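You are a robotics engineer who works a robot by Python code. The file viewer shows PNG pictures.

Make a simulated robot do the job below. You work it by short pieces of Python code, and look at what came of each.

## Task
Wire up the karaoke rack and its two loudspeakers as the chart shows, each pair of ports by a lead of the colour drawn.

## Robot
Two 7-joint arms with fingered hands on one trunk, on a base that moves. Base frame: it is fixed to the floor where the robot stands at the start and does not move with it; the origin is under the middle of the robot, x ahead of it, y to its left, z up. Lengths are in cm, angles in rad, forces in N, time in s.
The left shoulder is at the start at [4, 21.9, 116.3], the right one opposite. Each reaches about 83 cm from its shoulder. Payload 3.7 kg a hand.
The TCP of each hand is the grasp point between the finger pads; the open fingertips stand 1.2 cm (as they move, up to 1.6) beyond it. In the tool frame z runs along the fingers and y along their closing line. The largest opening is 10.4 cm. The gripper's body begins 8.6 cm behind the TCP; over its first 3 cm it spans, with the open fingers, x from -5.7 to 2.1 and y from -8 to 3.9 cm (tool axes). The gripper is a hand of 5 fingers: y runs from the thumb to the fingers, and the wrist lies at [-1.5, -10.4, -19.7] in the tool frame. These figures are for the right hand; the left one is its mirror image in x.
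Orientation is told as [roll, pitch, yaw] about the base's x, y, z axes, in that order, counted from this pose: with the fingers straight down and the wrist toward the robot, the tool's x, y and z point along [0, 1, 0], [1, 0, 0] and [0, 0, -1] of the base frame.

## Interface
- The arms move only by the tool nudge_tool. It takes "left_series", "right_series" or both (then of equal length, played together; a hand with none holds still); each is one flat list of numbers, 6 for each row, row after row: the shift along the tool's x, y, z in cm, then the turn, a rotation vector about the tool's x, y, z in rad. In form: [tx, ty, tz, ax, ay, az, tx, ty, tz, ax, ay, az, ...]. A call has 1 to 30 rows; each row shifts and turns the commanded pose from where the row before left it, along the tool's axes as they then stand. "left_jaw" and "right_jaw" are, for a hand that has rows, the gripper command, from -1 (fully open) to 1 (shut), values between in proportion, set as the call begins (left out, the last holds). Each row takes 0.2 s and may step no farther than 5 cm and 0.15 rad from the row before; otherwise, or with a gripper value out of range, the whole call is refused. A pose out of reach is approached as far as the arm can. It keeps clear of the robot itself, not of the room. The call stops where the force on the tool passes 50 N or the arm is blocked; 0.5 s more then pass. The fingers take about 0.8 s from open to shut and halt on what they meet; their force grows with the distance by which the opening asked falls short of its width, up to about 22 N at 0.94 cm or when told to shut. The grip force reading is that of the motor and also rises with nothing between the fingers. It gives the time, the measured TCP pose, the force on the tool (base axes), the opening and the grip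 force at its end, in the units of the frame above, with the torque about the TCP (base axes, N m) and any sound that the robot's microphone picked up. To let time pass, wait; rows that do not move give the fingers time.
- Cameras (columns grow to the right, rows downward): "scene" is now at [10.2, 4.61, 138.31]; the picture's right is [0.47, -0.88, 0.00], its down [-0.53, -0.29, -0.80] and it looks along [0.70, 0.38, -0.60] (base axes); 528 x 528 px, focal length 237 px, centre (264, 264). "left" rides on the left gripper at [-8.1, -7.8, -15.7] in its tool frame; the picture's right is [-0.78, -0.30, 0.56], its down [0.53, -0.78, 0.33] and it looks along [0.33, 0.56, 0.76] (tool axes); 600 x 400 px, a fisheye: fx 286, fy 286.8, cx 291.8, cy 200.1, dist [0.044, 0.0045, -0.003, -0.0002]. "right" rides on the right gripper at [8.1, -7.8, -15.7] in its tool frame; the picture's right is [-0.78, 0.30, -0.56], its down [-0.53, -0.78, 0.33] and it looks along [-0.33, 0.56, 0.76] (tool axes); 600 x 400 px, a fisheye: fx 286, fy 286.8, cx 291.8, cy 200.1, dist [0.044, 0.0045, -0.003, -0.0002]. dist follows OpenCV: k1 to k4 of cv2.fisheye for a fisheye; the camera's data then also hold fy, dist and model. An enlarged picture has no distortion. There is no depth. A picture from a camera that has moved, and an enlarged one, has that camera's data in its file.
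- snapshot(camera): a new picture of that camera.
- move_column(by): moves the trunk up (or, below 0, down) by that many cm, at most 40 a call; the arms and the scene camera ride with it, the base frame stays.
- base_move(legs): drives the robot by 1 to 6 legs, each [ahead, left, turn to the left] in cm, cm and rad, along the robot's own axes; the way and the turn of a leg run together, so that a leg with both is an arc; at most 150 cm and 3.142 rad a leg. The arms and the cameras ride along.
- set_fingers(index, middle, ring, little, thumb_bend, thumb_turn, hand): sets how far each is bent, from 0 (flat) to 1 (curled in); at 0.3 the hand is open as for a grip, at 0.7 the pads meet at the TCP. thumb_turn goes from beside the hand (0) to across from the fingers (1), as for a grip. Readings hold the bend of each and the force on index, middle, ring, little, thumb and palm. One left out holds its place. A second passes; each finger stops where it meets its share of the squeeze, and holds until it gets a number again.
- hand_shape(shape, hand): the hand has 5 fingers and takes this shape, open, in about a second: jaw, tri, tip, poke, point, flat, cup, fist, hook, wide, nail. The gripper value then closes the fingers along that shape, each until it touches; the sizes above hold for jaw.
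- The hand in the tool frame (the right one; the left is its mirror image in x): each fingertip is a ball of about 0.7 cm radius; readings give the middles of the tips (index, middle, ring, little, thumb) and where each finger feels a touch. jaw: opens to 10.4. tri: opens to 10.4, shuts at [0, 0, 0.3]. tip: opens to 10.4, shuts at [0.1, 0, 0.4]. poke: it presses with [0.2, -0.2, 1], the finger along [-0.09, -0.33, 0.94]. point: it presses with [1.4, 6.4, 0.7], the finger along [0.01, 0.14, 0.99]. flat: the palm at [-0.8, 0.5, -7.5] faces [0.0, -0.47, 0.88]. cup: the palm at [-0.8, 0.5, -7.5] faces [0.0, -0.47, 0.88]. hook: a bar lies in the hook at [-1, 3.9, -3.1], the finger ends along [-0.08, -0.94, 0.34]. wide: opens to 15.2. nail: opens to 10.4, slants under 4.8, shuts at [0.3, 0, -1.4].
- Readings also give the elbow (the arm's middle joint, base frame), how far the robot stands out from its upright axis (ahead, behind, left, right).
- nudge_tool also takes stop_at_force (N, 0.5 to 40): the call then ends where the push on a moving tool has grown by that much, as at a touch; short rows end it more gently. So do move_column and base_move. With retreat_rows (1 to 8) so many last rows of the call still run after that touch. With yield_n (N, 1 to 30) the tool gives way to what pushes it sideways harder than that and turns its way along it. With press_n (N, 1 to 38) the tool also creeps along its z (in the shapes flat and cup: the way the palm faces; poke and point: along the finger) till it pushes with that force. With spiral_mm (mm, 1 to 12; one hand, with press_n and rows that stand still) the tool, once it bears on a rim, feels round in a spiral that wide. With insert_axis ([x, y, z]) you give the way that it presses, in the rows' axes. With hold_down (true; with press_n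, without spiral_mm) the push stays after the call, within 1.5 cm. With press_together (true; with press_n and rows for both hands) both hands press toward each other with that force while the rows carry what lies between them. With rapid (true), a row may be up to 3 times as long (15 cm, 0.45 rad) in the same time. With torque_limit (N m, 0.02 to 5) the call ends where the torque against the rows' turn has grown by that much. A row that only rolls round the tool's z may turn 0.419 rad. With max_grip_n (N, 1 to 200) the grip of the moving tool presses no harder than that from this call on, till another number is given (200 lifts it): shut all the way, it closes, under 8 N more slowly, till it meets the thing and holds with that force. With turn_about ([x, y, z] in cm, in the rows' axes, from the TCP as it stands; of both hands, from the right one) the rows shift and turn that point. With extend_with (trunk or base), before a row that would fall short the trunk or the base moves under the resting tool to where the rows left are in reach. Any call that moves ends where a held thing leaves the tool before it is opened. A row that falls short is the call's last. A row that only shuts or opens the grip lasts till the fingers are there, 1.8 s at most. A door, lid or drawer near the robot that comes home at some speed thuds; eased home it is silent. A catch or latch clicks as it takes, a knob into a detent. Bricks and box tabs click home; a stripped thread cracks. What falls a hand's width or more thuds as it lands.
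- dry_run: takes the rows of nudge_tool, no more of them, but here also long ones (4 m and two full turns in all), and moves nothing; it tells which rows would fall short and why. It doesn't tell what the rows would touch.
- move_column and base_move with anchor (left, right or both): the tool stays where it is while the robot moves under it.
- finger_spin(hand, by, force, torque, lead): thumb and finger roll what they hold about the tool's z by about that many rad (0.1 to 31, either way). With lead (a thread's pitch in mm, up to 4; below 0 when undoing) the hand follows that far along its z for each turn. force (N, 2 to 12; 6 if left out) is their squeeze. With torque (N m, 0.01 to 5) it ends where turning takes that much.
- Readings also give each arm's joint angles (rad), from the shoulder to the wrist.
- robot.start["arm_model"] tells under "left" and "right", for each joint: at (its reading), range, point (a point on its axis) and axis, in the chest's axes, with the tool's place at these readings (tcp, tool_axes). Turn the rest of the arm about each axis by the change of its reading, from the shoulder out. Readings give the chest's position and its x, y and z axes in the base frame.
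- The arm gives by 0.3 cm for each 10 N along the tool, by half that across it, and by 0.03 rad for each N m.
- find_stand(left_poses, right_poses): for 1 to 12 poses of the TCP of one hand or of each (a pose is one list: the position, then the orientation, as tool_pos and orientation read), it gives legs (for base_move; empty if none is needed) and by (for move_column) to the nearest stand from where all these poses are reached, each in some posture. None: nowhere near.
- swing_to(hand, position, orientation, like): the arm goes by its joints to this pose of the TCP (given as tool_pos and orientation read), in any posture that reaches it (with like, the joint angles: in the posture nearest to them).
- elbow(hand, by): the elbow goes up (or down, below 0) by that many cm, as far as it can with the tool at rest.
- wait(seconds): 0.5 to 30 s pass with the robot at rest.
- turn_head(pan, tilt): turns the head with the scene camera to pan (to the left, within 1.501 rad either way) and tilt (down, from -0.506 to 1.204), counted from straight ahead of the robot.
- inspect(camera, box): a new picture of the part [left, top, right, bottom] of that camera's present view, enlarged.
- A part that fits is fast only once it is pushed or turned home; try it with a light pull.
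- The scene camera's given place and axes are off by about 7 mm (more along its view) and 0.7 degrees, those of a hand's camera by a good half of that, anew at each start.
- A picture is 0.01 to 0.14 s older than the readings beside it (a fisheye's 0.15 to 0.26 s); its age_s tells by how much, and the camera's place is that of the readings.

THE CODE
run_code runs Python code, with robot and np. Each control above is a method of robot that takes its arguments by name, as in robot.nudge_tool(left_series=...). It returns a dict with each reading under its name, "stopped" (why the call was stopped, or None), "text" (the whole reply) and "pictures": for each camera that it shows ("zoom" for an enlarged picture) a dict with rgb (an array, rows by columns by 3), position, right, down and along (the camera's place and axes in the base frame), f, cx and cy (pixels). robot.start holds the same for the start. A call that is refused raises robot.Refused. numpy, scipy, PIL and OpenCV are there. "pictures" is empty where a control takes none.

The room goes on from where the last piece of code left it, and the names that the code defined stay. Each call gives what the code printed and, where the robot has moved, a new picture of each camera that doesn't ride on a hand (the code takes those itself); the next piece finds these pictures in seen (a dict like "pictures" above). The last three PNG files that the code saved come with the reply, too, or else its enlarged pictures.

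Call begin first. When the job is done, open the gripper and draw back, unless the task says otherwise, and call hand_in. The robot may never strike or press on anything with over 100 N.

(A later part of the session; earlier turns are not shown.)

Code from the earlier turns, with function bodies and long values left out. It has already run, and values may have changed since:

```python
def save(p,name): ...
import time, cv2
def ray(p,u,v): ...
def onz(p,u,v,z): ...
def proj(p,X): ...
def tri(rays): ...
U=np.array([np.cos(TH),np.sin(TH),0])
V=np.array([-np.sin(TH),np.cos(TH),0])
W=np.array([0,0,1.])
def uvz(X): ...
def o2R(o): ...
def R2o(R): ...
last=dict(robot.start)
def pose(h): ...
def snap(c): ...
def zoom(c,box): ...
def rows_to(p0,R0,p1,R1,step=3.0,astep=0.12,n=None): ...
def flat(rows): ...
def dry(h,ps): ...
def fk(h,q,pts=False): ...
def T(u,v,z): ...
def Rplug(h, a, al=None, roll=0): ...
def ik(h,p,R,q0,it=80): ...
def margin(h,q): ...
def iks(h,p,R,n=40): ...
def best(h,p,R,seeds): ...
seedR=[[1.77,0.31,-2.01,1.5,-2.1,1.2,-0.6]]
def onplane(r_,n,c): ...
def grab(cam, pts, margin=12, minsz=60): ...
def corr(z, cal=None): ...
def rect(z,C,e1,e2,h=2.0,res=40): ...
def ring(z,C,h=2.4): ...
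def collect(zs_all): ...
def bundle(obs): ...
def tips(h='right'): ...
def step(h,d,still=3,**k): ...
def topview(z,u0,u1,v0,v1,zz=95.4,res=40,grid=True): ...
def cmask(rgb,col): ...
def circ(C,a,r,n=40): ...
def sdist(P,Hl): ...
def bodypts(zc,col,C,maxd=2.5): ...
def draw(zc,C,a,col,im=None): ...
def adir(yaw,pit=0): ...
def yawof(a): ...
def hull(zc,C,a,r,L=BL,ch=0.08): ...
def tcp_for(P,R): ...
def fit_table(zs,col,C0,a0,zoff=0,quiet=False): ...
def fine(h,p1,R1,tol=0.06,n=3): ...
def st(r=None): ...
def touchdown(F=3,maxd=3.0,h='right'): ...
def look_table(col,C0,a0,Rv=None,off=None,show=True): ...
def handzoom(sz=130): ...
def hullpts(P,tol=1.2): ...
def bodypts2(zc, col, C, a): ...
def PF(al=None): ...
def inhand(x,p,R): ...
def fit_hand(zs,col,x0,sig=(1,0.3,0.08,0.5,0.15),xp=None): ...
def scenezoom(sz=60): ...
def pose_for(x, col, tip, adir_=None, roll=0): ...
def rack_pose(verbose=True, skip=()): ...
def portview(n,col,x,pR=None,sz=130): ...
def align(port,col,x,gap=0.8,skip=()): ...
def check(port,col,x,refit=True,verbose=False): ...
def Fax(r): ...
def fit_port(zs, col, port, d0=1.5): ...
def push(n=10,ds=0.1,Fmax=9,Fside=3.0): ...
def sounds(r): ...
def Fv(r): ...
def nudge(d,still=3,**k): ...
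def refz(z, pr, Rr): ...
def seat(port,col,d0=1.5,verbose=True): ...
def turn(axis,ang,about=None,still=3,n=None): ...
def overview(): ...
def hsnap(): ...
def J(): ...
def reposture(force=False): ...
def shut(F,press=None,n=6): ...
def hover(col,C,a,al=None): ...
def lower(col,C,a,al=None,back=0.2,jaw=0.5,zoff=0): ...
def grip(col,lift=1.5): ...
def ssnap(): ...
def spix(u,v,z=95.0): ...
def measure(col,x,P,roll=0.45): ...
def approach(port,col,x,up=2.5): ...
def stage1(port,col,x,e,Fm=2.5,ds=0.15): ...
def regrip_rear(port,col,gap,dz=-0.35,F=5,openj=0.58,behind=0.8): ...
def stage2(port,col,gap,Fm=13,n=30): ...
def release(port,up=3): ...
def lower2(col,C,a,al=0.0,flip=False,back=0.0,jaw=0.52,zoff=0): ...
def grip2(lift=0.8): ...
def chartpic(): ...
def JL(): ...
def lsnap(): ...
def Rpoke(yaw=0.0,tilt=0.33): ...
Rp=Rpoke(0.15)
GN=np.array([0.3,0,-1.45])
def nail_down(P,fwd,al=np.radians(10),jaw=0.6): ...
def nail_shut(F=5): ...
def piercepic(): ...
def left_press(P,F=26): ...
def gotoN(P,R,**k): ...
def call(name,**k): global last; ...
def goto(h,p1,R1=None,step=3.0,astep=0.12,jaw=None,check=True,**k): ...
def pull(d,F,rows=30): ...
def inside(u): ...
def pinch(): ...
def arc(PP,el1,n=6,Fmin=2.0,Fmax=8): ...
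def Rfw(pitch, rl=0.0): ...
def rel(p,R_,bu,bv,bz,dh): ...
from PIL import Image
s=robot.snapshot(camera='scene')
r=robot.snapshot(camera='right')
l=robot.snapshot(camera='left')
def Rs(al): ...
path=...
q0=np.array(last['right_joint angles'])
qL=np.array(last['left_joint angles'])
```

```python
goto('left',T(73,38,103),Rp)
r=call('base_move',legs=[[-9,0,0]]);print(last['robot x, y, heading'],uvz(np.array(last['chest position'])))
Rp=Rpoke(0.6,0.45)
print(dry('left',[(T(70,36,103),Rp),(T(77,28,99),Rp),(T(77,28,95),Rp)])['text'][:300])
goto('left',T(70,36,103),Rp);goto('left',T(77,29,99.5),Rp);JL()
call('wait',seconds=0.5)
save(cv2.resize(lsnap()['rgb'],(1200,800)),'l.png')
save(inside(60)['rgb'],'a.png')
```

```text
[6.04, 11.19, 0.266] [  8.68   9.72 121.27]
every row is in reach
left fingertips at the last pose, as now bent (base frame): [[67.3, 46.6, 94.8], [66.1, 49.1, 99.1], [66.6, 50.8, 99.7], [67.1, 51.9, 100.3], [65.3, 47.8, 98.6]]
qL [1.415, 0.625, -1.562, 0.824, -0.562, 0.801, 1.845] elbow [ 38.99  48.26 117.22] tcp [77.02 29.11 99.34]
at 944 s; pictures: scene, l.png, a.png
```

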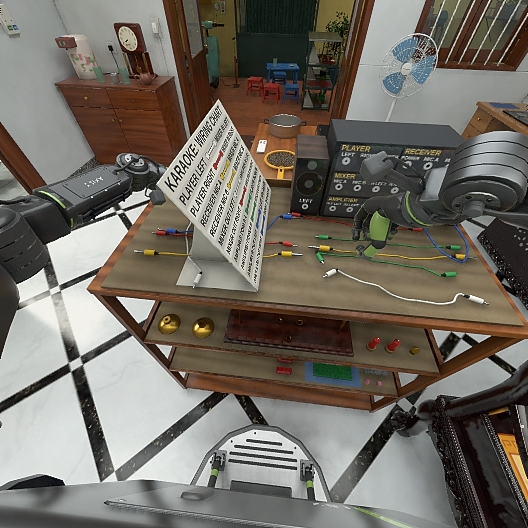

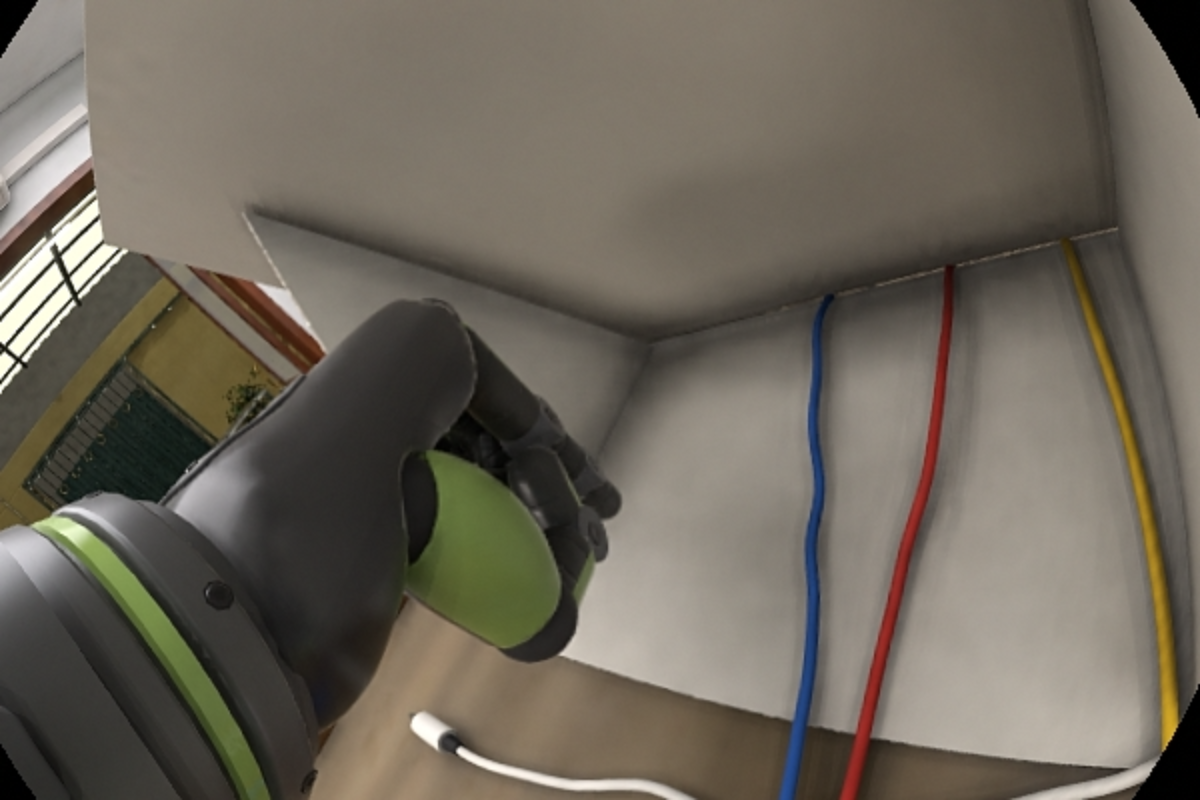

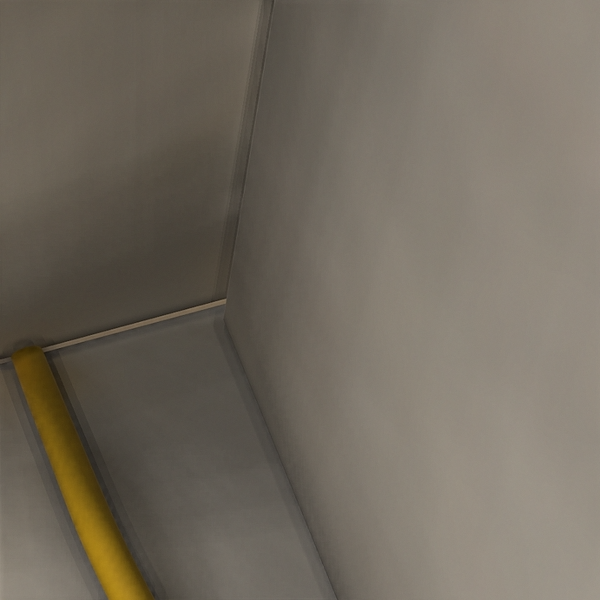

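```python
left_press(T(77,27,0),28)
R=Rs(np.radians(20))
goto('right',T(60,6,102),R,jaw=0.6);call('wait',seconds=0.5);J()
z=grab('right',[T(62.5,8.7,95),T(62,15,95),T(56,12,95),T(68,8,95)],margin=20)
save(z,'a.png');save(topview(z,55,70,2,17,zz=94.9,res=50),'b.png')
```

```text
STOPPED nudge_tool stopped in row 11 (left hand): the force on the tool changed by as much as was asked; the commanded pose now l
left press [-4.99, 0.85, 22.38] [26.8, 0.1, 0.0, 0.0, 0.1, 0.0] [76.98 27.33 95.57]
q [1.56, 0.632, -1.606, 1.895, -2.178, 1.082, -1.6] elbow [ 39.36 -29.14 121.03]
at 954 s; pictures: scene, a.png, b.png
```

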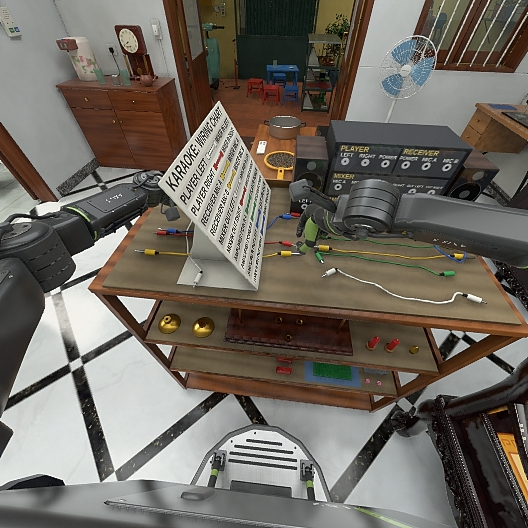

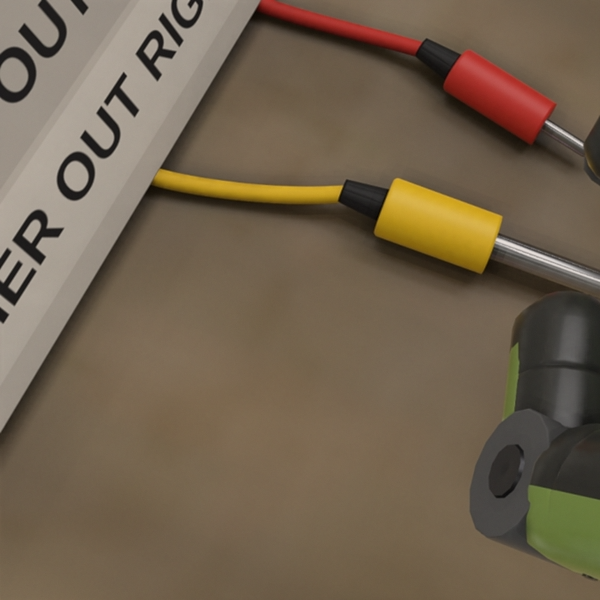

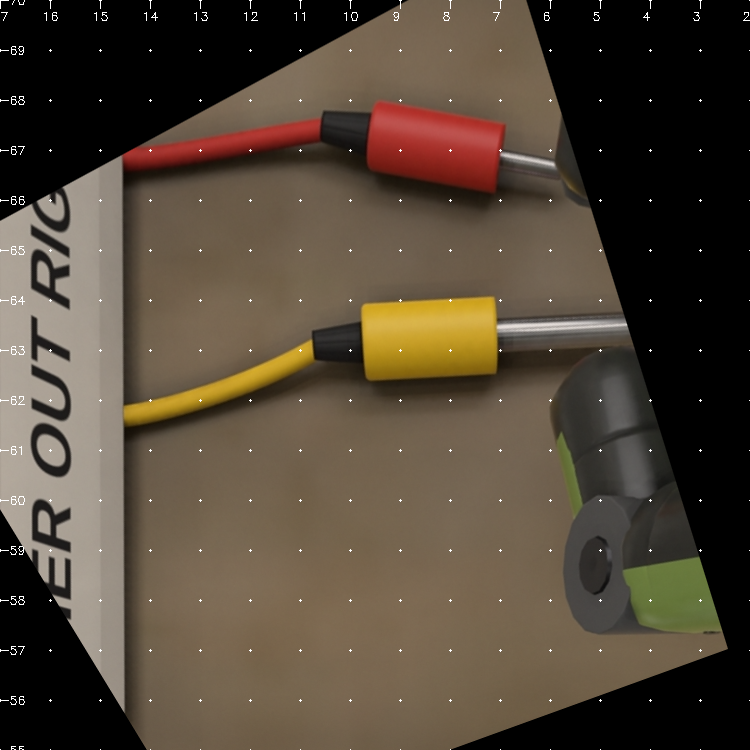

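```python
z=nail_down(T(62.95,10.45,0),V);save(z,'a.png');print(tips()[[0,1,4]])
save(topview(z,58,68,5,15,zz=95.1,res=60),'b.png')
```

```text
[[64.66 10.43 95.95]
 [62.64  8.8  98.99]
 [61.14 10.45 96.05]]
at 959 s; pictures: scene, a.png, b.png
```

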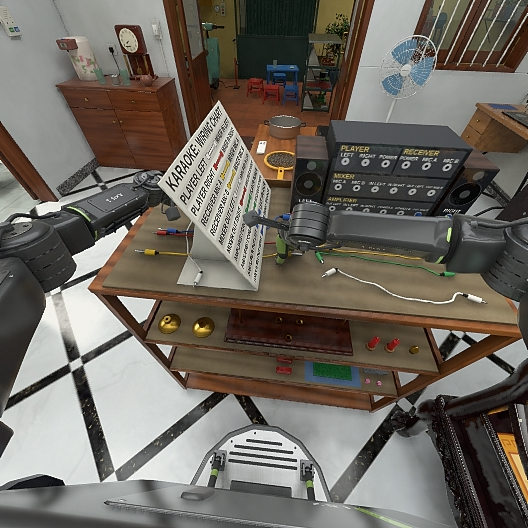

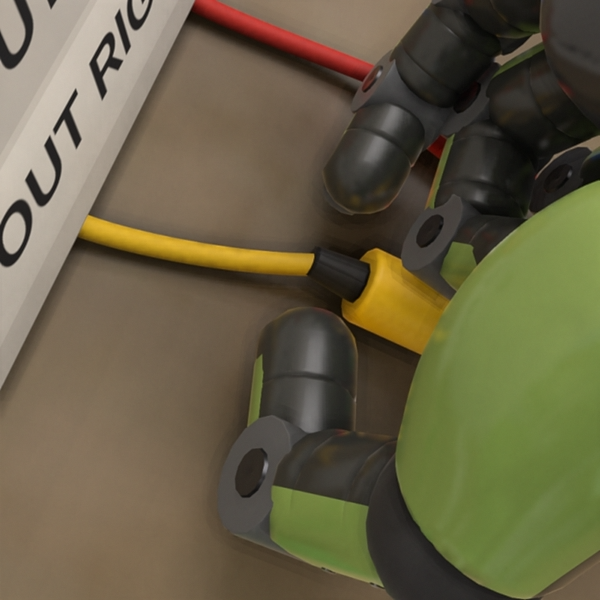

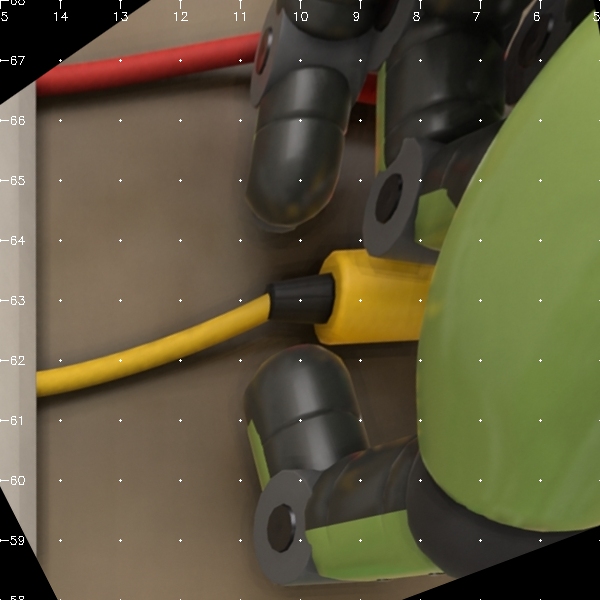

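```python
nail_shut(5)
r=nudge([0,0,0.3],still=2)
r=shut(22,n=4);st(r)
print(uvz(pinch()))
z=grab('right',[pinch()],minsz=150);save(z,'a.png')
```

```text
down [[64.68 10.3  95.33]
 [61.16 10.32 95.43]] [0.1, 0.1, 0.1, 0.0, 0.0, 0.0]
tcp [63.04 10.31 93.76] F [-0.01  1.3   2.61] w 0.01 ff 5.1 4.5 tips [0.37, 0.38, -1.41] [0.37, -1.13, -1.49] []
[[0.27, -0.16, -1.18], None, None, None, [0.09, -0.58, -1.21]]
tcp [63.06 10.34 93.88] F [-0.26  1.03  0.45] w 0.01 ff 5.8 3.6 [0.41, 0.42, -1.25] [0.37, -1.13, -1.49] []
tcp [62.94 10.32 93.98] F [-0.21  1.02  0.53] w 0.01 ff 3.1 4.3 tips [0.71, 0.29, -1.32] [0.34, -0.97, -1.4] []
[62.94 10.37 95.46]
at 966 s; pictures: scene, a.png
```

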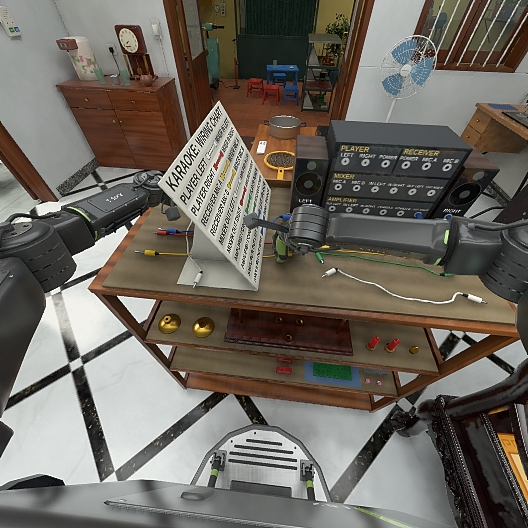

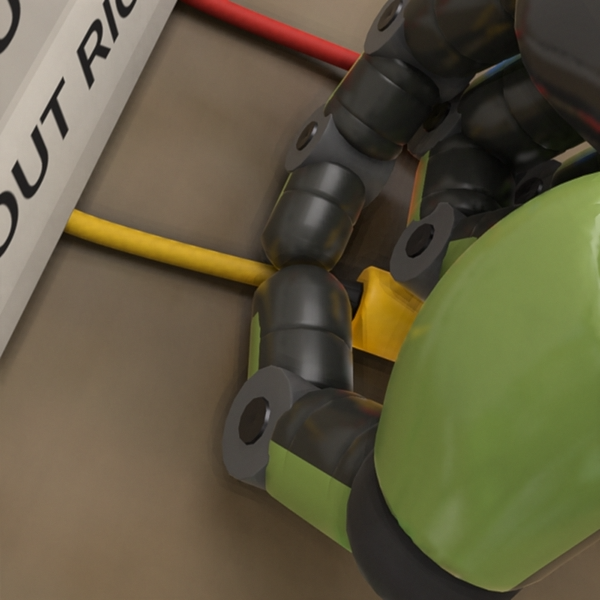

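```python
r=nudge([0,0.3,1.0],still=3)
z=grab('right',[pinch()],minsz=90);z2=grab('scene',[pinch()],minsz=45);save(np.hstack([z['rgb'],cv2.resize(z2['rgb'],(600,600))]),'a.png');print(last.get('right_touch'))
```

```text
tcp [62.94 10.81 94.68] F [ 0.18  0.07 -0.44] w 0.01 ff 2.3 3.5 [0.35, 0.27, -1.26] [0.05, -1.02, -1.41] []
[[-0.1, -0.04, -0.95], None, None, None, [-0.26, -0.38, -0.8]]
at 967 s; pictures: scene, a.png
```

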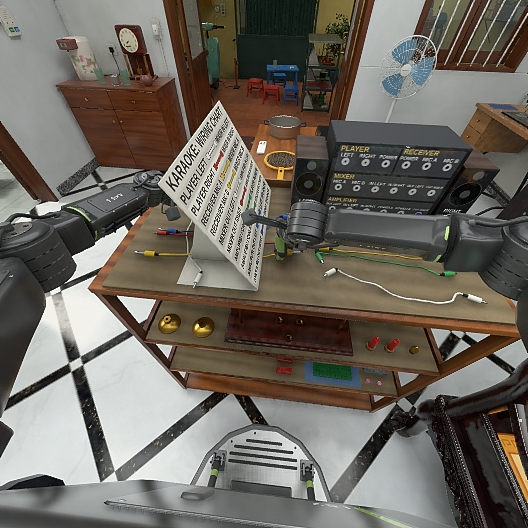

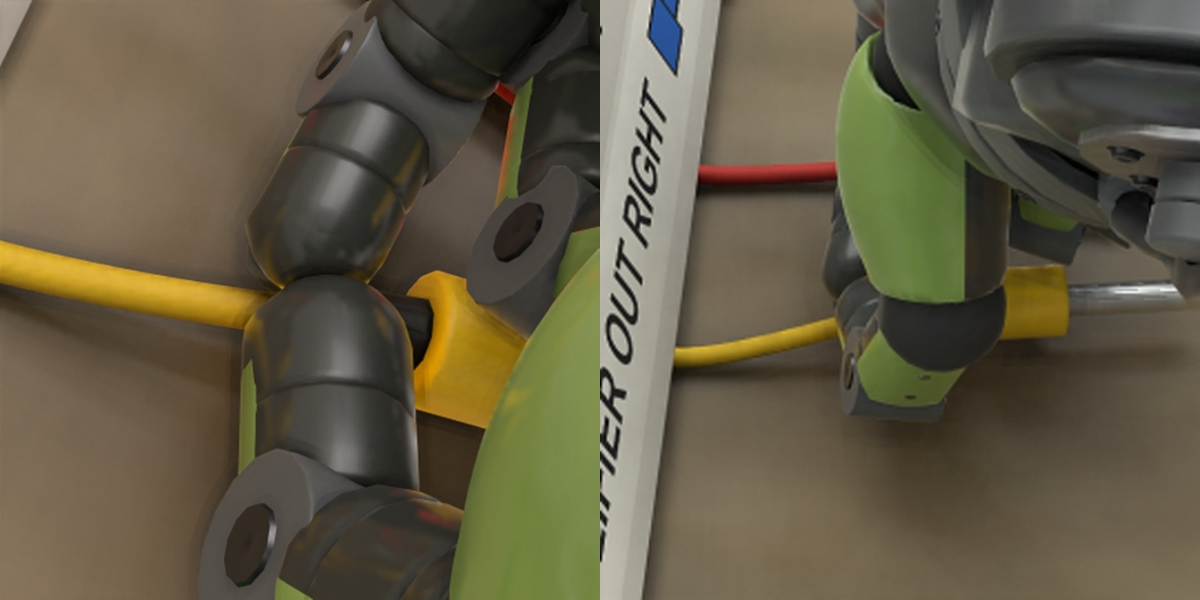

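```python
r=nudge([0,-0.3,-0.7],still=2)
call('nudge_tool',right_series=[0]*24,right_jaw=0.62)
call('wait',seconds=0.5)
z=grab('right',[pinch()],minsz=130)
save(topview(z,59,67,6,14,zz=95.0,res=70),'b.png')
r=call('nudge_tool',right_series=[0]*90,press_n=4,insert_axis=list(pose('right')[1].T@(-W)));print('down',tips()[[0,4]],r['right_finger forces'],Fv(r))
z=grab('right',[pinch()],minsz=130)
save(topview(z,59,67,6,14,zz=95.0,res=70),'a.png')
```

```text
tcp [62.92 10.52 94.13] F [-0.38  3.87  0.56] w 0.01 ff 2.8 5.2 [0.36, 0.19, -1.26] [0.02, -0.94, -1.54] []
down [[64.62 10.35 95.1 ]
 [61.15 10.35 95.38]] [2.4, 0.1, 0.0, 0.0, 1.7, 0.0] [ 0.03 -0.02  3.1 ]
at 974 s; pictures: scene, b.png, a.png
```

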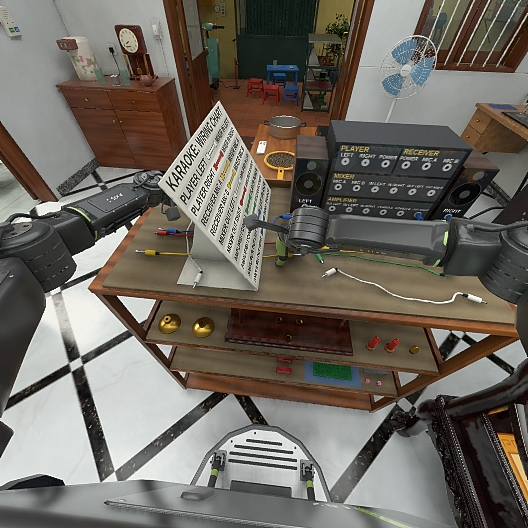

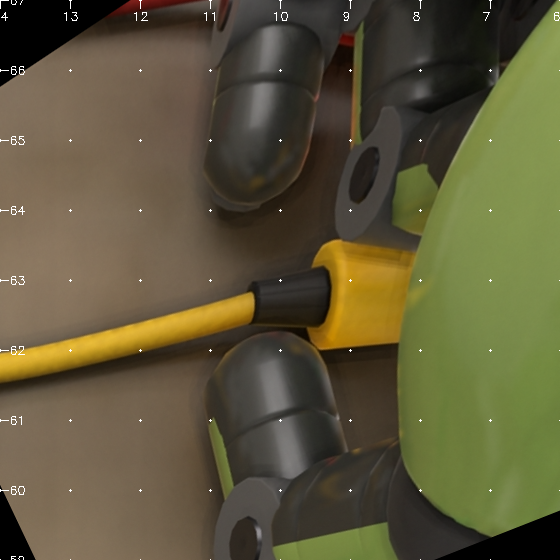

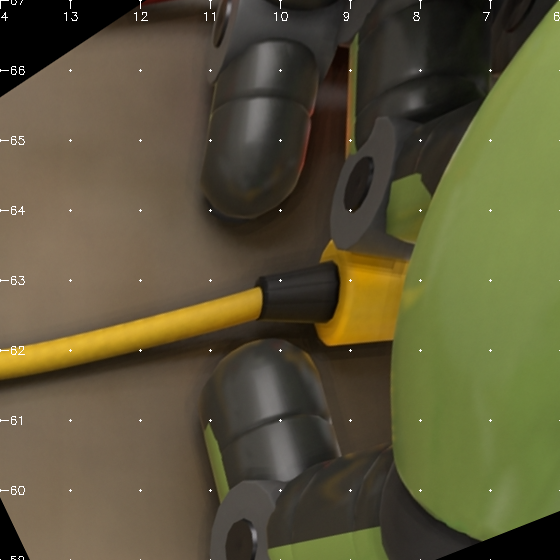

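```python
nudge([0,0,0.4],still=1);nudge([-0.1,-0.45,0],still=2)
r=call('nudge_tool',right_series=[0]*90,press_n=4,insert_axis=list(pose('right')[1].T@(-W)));print('down',tips()[[0,4]],r['right_finger forces'],Fv(r))
r=shut(5,4);st(r);print(r.get('right_touch'))
r=shut(12,3);st(r);print(r.get('right_touch'))
r=nudge([0,0.2,0.5],still=3);print(r.get('right_touch'))
z=grab('right',[pinch()],minsz=90);save(z,'a.png')
```

```text
tcp [62.86 10.35 93.82] F [-0.04  0.63  1.3 ] w 2.03 ff 0.7 0.6 [0.39, 1.84, -1.28] [0.32, -1.77, -1.57] []
tcp [62.87  9.94 93.76] F [0.1  0.35 0.03] w 2.05 ff 0.1 0.0 [0.27, 1.79, -1.27] [0.32, -1.77, -1.57] []
down [[64.64 10.01 95.05]
 [61.08  9.81 95.07]] [2.6, 0.0, 0.0, 0.1, 2.4, 0.0] [0.14 0.46 3.62]
tcp [62.91  9.84 93.7 ] F [0.49 0.07 3.69] w 0.3 ff 6.4 5.0 tips [0.36, 0.59, -1.44] [0.39, -1.06, -1.59] []
[[0.22, 0.32, -1.16], None, None, None, [0.26, -0.46, -1.3]]
tcp [62.85 10.03 93.76] F [-0.02  0.38  2.85] w 0.16 ff 11.4 10.5 tips [0.41, 0.54, -1.46] [0.21, -0.94, -1.55] []
[[0.2, 0.15, -1.41], None, None, None, [0.16, -0.49, -1.41]]
tcp [62.85 10.15 93.95] F [ 0.39 -1.28  0.06] w 0.15 ff 9.9 8.9 [0.41, 0.54, -1.46] [0.21, -0.94, -1.55] []
[[0.28, 0.14, -1.38], None, None, None, [0.14, -0.49, -1.47]]
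at 983 s; pictures: scene, a.png
```

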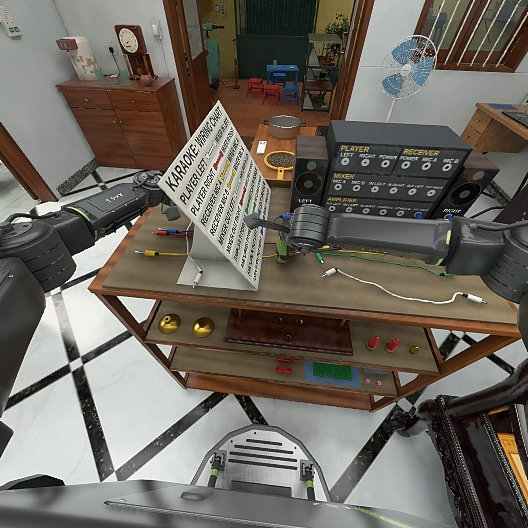

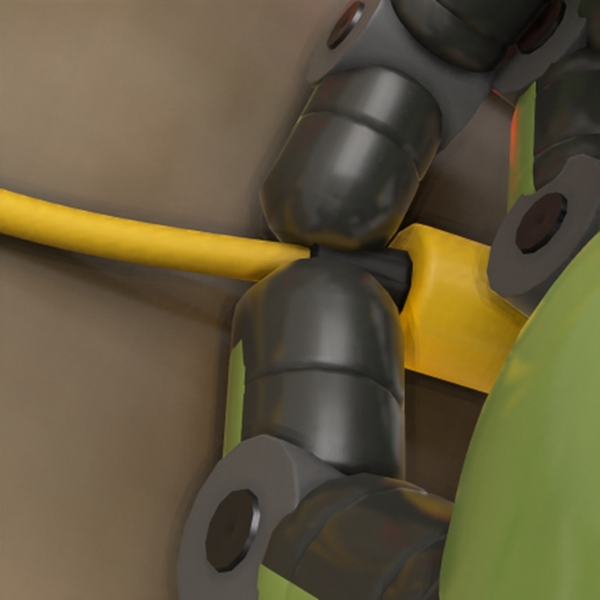

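```python
r=shut(16,n=2)
R=pose('right')[1]
gotoN(T(60.5,11.2,95.6),R,step=0.6,stop_at_force=5);gotoN(T(57.6,12.7,95.6),R,step=0.6,stop_at_force=5,check=False);print(uvz(pinch()))
r=pull(-U,9)
r=pull(-U,10)
def both(u=60):
    z=grab('right',[pinch(),T(u,15,94.7)],minsz=120,margin=25);return np.hstack([cv2.resize(z['rgb'],(600,600)),cv2.resize(grab('left',[T(60,15.3,95.5)],minsz=70)['rgb'],(600,600))])
save(both(),'a.png')
```

```text
STOPPED nudge_tool stopped in row 6 (right hand): the force on the tool changed by as much as was asked; the commanded pose now l
[58.75 12.33 95.57]
t 993.2 tcp [57.44 12.22 94.22] F [ 6.73  2.51 -0.72] ff 12.7 9.0 L [-1.36, -3.28, 29.38] []
t 999.4 tcp [56.36 12.21 94.1 ] F [ 8.19  3.14 -0.94] ff 13.9 11.5 L [-1.42, -3.71, 29.41] []
at 999 s; pictures: scene, a.png
```

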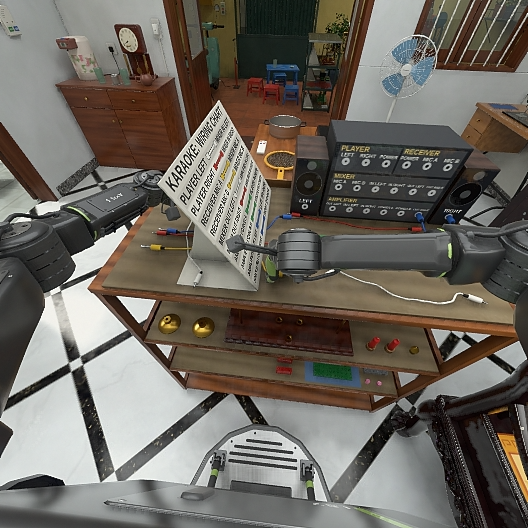

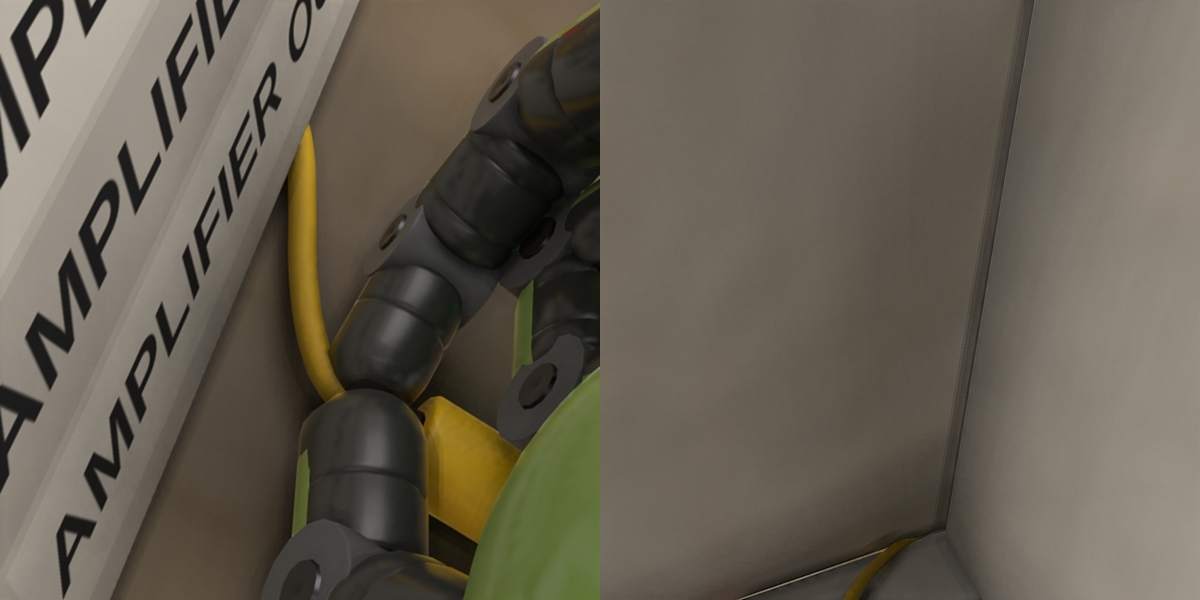

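```python
def both(u=60):
    z=grab('right',[pinch(),T(u,15,94.7)],minsz=120,margin=25);return np.hstack([cv2.resize(z['rgb'],(600,600)),cv2.resize(grab('left',[T(60.5,16,94.2)],minsz=80)['rgb'],(600,600))])
nudge([0,0.5,0],still=0)
r=pull(-U,10);i1=both()
r=pull(-U,10)
r=pull(-U,10)
save(np.vstack([i1,both()]),'a.png')
```

```text
tcp [56.3  12.5  94.12] F [ 4.55  0.77 -0.6 ] w 0.01 ff 14.1 11.9 [0.4, 0.63, -1.22] [0.29, -0.84, -1.6] []
t 1006.2 tcp [55.33 12.5  94.1 ] F [ 8.34  2.11 -0.78] ff 13.7 11.5 L [-1.22, -3.52, 29.35] []
t 1012.5 tcp [54.56 12.61 94.23] F [ 8.42  2.23 -0.87] ff 13.4 11.8 L [-1.1, -3.61, 29.5] []
t 1018.8 tcp [53.49 12.6  94.37] F [ 8.48  1.96 -1.16] ff 13.1 10.5 L [-1.36, -3.53, 29.45] []
at 1019 s; pictures: scene, a.png
```

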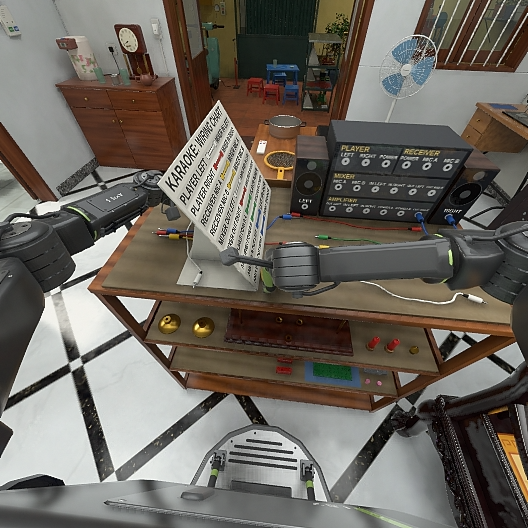

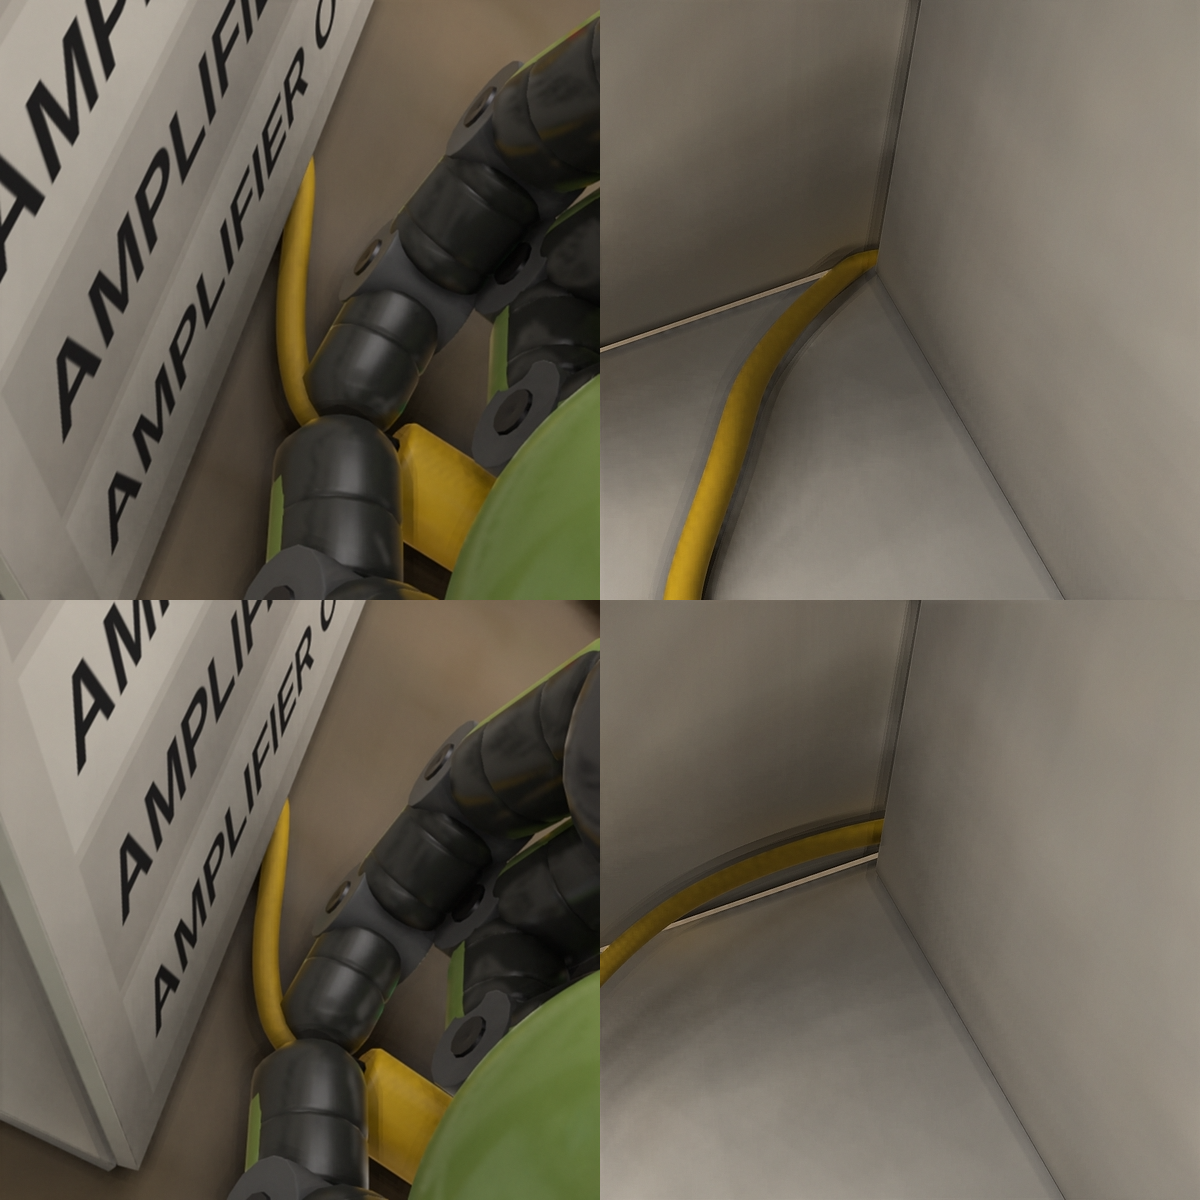

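```python
for i in range(8):
    r=pull(-U,10.5)
    if r['stopped'] or uvz(pinch())[0]<47.6: break
save(both(52),'a.png');save(cv2.resize(lsnap()['rgb'],(1200,800)),'l.png');J()
```

```text
t 1025.0 tcp [52.65 12.56 94.12] F [ 8.87  2.08 -1.21] ff 13.9 11.5 L [-1.46, -3.71, 29.53] []
t 1031.4 tcp [51.63 12.55 94.33] F [ 9.01  2.1  -1.19] ff 14.5 12.2 L [-1.29, -3.59, 29.45] []
t 1037.8 tcp [50.8  12.59 94.21] F [ 8.91  2.1  -1.28] ff 14.9 12.9 L [-1.4, -3.49, 29.49] []
t 1044.2 tcp [49.82 12.49 94.17] F [ 9.07  2.22 -1.19] ff 14.8 13.2 L [-1.45, -3.67, 29.61] []
t 1050.6 tcp [48.95 12.64 94.22] F [ 9.15  2.3  -1.24] ff 14.9 13.6 L [-1.46, -3.71, 29.72] []
t 1056.8 tcp [48.19 12.57 94.1 ] F [ 9.13  2.34 -1.12] ff 14.8 13.8 L [-1.41, -3.9, 29.54] []
t 1063.2 tcp [47.4  12.54 94.2 ] F [ 9.    2.23 -1.06] ff 14.8 13.6 L [-1.57, -3.84, 29.48] []
q [1.454, 0.328, -1.752, 2.152, -2.445, 1.511, -1.176] elbow [ 42.89 -20.2  117.52]
at 1064 s; pictures: scene, a.png, l.png
```

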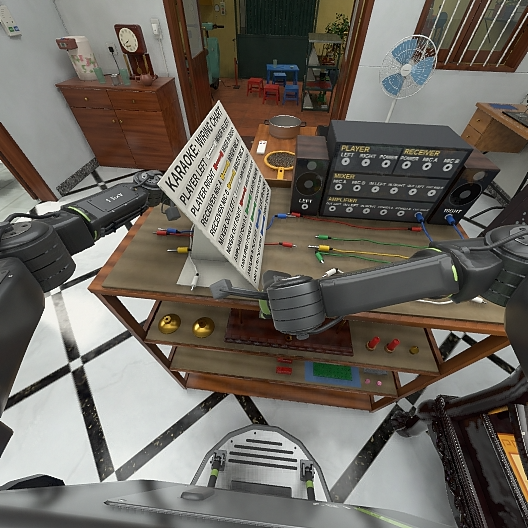

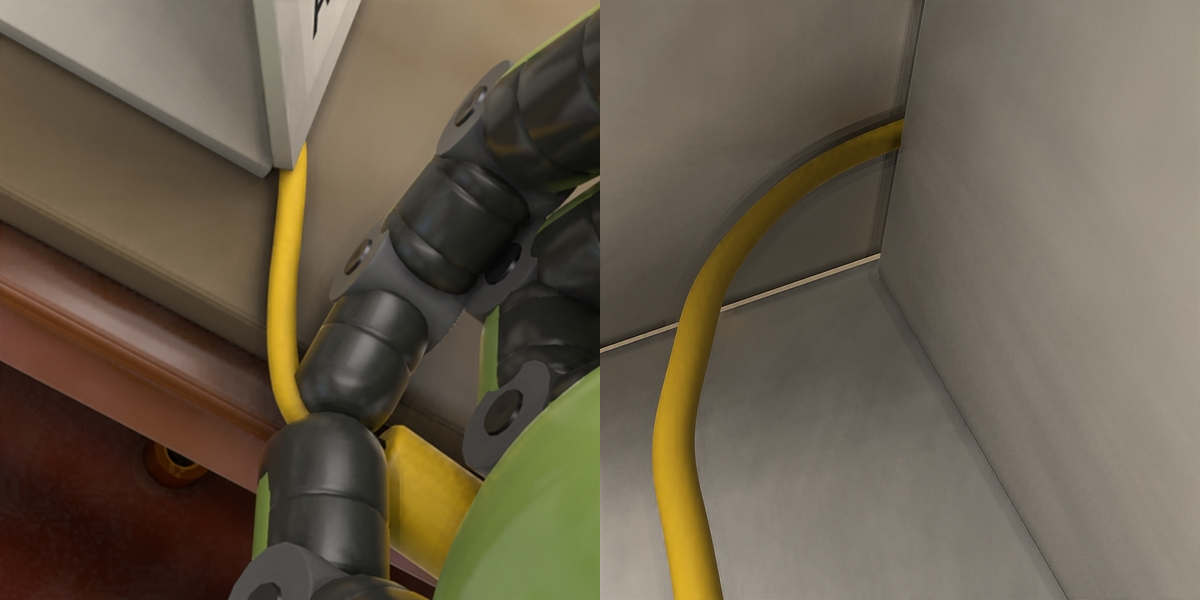

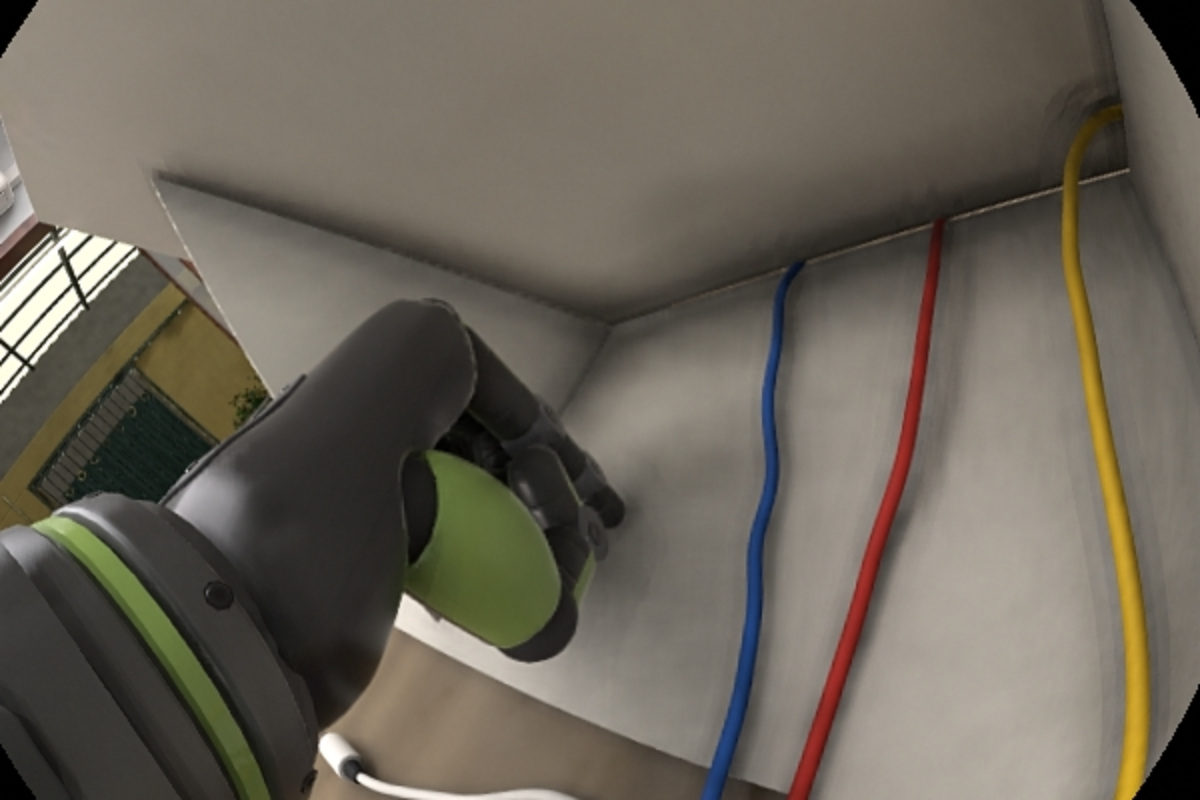

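```python
def finish(n=20,Fm=9.5):
    r=nudge([0.0,1.0,0],still=2)
    for i in range(n):
        F=Fv(r)
        r=nudge([-0.35 if F[0]<6.5 else (-0.2 if F[0]<Fm else 0),0.1 if uvz(pinch())[1]<14.5 else 0,0],still=5)
        if r['stopped'] or (np.linalg.norm(Fv(r))<1.5 and i>1): break
finish()
save(both(52),'a.png')
```

```text
tcp [47.19 13.37 94.09] F [ 4.45 -0.17 -1.  ] w 0.01 ff 14.7 13.4 [0.38, 0.72, -1.32] [0.38, -0.85, -1.51] []
tcp [46.93 13.6  94.13] F [ 8.07 -0.25 -1.38] w 0.01 ff 14.1 12.8 [0.38, 0.72, -1.32] [0.38, -0.85, -1.51] []
tcp [46.81 13.59 94.14] F [ 8.4  -0.46 -1.73] w 0.01 ff 14.6 13.0 [0.38, 0.72, -1.32] [0.38, -0.85, -1.51] []
tcp [46.56 13.87 94.04] F [ 8.8  -0.89 -1.36] w 0.01 ff 15.3 13.8 [0.38, 0.72, -1.32] [0.38, -0.85, -1.51] []
tcp [45.89 14.11 94.26] F [ 7.28 -0.63 -0.78] w 0.01 ff 16.6 15.0 [0.38, 0.53, -1.35] [0.38, -0.85, -1.51] []
tcp [45.86 14.11 94.18] F [3.18 0.25 0.4 ] w 0.01 ff 16.9 14.5 [0.38, 0.53, -1.35] [0.38, -0.85, -1.51] []
tcp [45.47 14.21 94.21] F [3.62 0.72 0.84] w 0.01 ff 16.8 14.5 [0.38, 0.53, -1.35] [0.38, -0.85, -1.51] []
tcp [45.19 14.27 94.15] F [3.1  0.67 0.37] w 0.01 ff 10.2 8.5 [0.58, 0.64, -1.29] [0.42, -0.88, -1.49] []
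tcp [44.99 14.39 94.18] F [3.88 0.27 0.51] w 0.01 ff 7.6 6.2 [0.42, 0.64, -1.33] [0.42, -0.88, -1.49] []
tcp [44.48 14.56 93.93] F [3.26 0.27 0.56] w 0.01 ff 15.9 14.9 [0.42, 0.64, -1.33] [0.42, -0.88, -1.49] []
tcp [44.09 14.46 94.03] F [2.78 0.22 0.56] w 0.01 ff 16.8 15.7 [0.42, 0.64, -1.33] [0.42, -0.88, -1.49] []
tcp [43.75 14.7  94.17] F [2.31 0.12 0.21] w 0.01 ff 16.8 16.3 [0.42, 0.64, -1.33] [0.42, -0.88, -1.49] []
tcp [43.34 14.48 94.15] F [2.02 0.15 0.31] w 0.01 ff 16.9 16.3 [0.42, 0.64, -1.33] [0.42, -0.88, -1.49] []
tcp [43.   14.62 94.14] F [2.04 0.39 0.45] w 0.01 ff 16.8 16.4 [0.42, 0.64, -1.33] [0.42, -0.88, -1.49] []
tcp [42.66 14.49 94.19] F [2.25 0.32 0.35] w 0.01 ff 16.8 16.5 [0.42, 0.64, -1.33] [0.42, -0.88, -1.49] []
tcp [42.32 14.55 94.16] F [1.83 0.23 0.16] w 0.01 ff 16.9 16.5 [0.42, 0.64, -1.33] [0.42, -0.88, -1.49] []
tcp [42.03 14.58 94.03] F [ 1.76 -0.03  0.47] w 0.01 ff 16.8 16.5 [0.42, 0.64, -1.33] [0.42, -0.88, -1.49] []
tcp [41.56 14.55 94.03] F [1.99 0.06 0.3 ] w 0.01 ff 16.7 16.6 [0.42, 0.64, -1.33] [0.42, -0.88, -1.49] []
tcp [41.27 14.61 93.99] F [1.71 0.04 0.22] w 0.01 ff 16.8 16.8 [0.42, 0.64, -1.33] [0.42, -0.88, -1.49] []
tcp [40.87 14.42 94.04] F [1.81 0.09 0.1 ] w 0.01 ff 16.6 16.8 [0.42, 0.64, -1.33] [0.42, -0.88, -1.49] []
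tcp [40.49 14.63 94.12] F [2.1  0.16 0.04] w 0.01 ff 16.7 16.7 [0.42, 0.64, -1.33] [0.42, -0.88, -1.49] []
at 1091 s; pictures: scene, a.png
```

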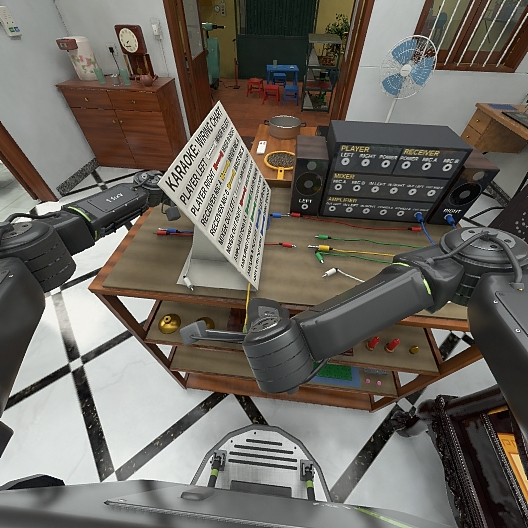

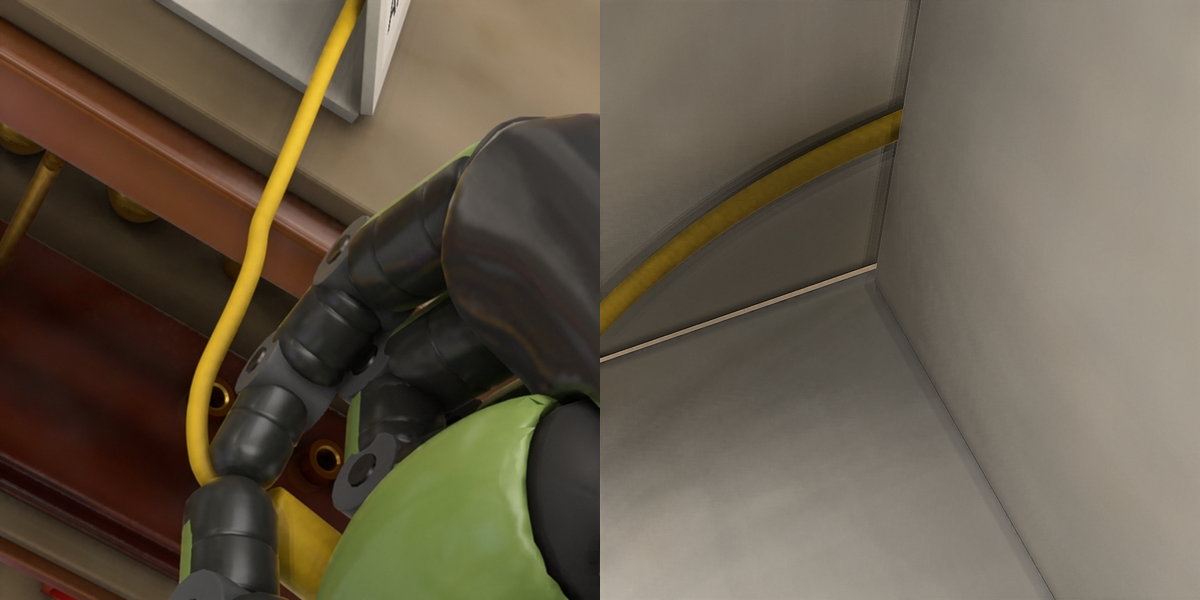

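```python
def PS(s,u): return T(u,15.7+0.5*s,94.7+0.866*s)
pl=[(PS(8,41),0.45),(PS(12.6,43),0.7),(PS(16,45),0.9),(PS(24,45),1.05),(PS(35,45),1.15),(PS(50,46),1.2)]
print(dry('right',[(P-Rs(a)@GN,Rs(a)) for P,a in pl])['text'][:400])
for P,a in pl[:4]:
    r=gotoN(P,Rs(a),step=0.5,astep=0.04,stop_at_force=6,check=False);r=call('wait',seconds=0.5);print(uvz(pinch()),Fv(r),r['right_finger forces'][0])
save(cv2.resize(lsnap()['rgb'],(1200,800)),'l.png');save(cv2.resize(hsnap()['rgb'],(1200,800)),'r.png');J()
```

```text
every row is in reach
right fingertips at the last pose, as now bent (base frame): [[34.5, 51.4, 138.1], [34.8, 46.6, 138.6], [35.1, 45.4, 137.2], [35.2, 44.5, 136.4], [33.1, 50.8, 138.2]]
[ 41.09  19.56 101.66] [0.71 0.3  0.04] 16.7
[ 42.95  21.96 105.63] [ 1.02 -0.44 -0.77] 15.6
[ 45.07  23.75 108.38] [ 1.51 -0.64 -1.12] 15.6
[ 45.11  27.7  115.65] [ 1.3  -1.63 -2.16] 16.7
q [1.382, 0.18, -1.349, 2.169, -2.656, 1.274, -0.766] elbow [ 43.56 -16.07 115.95]
at 1106 s; pictures: scene, l.png, r.png
```

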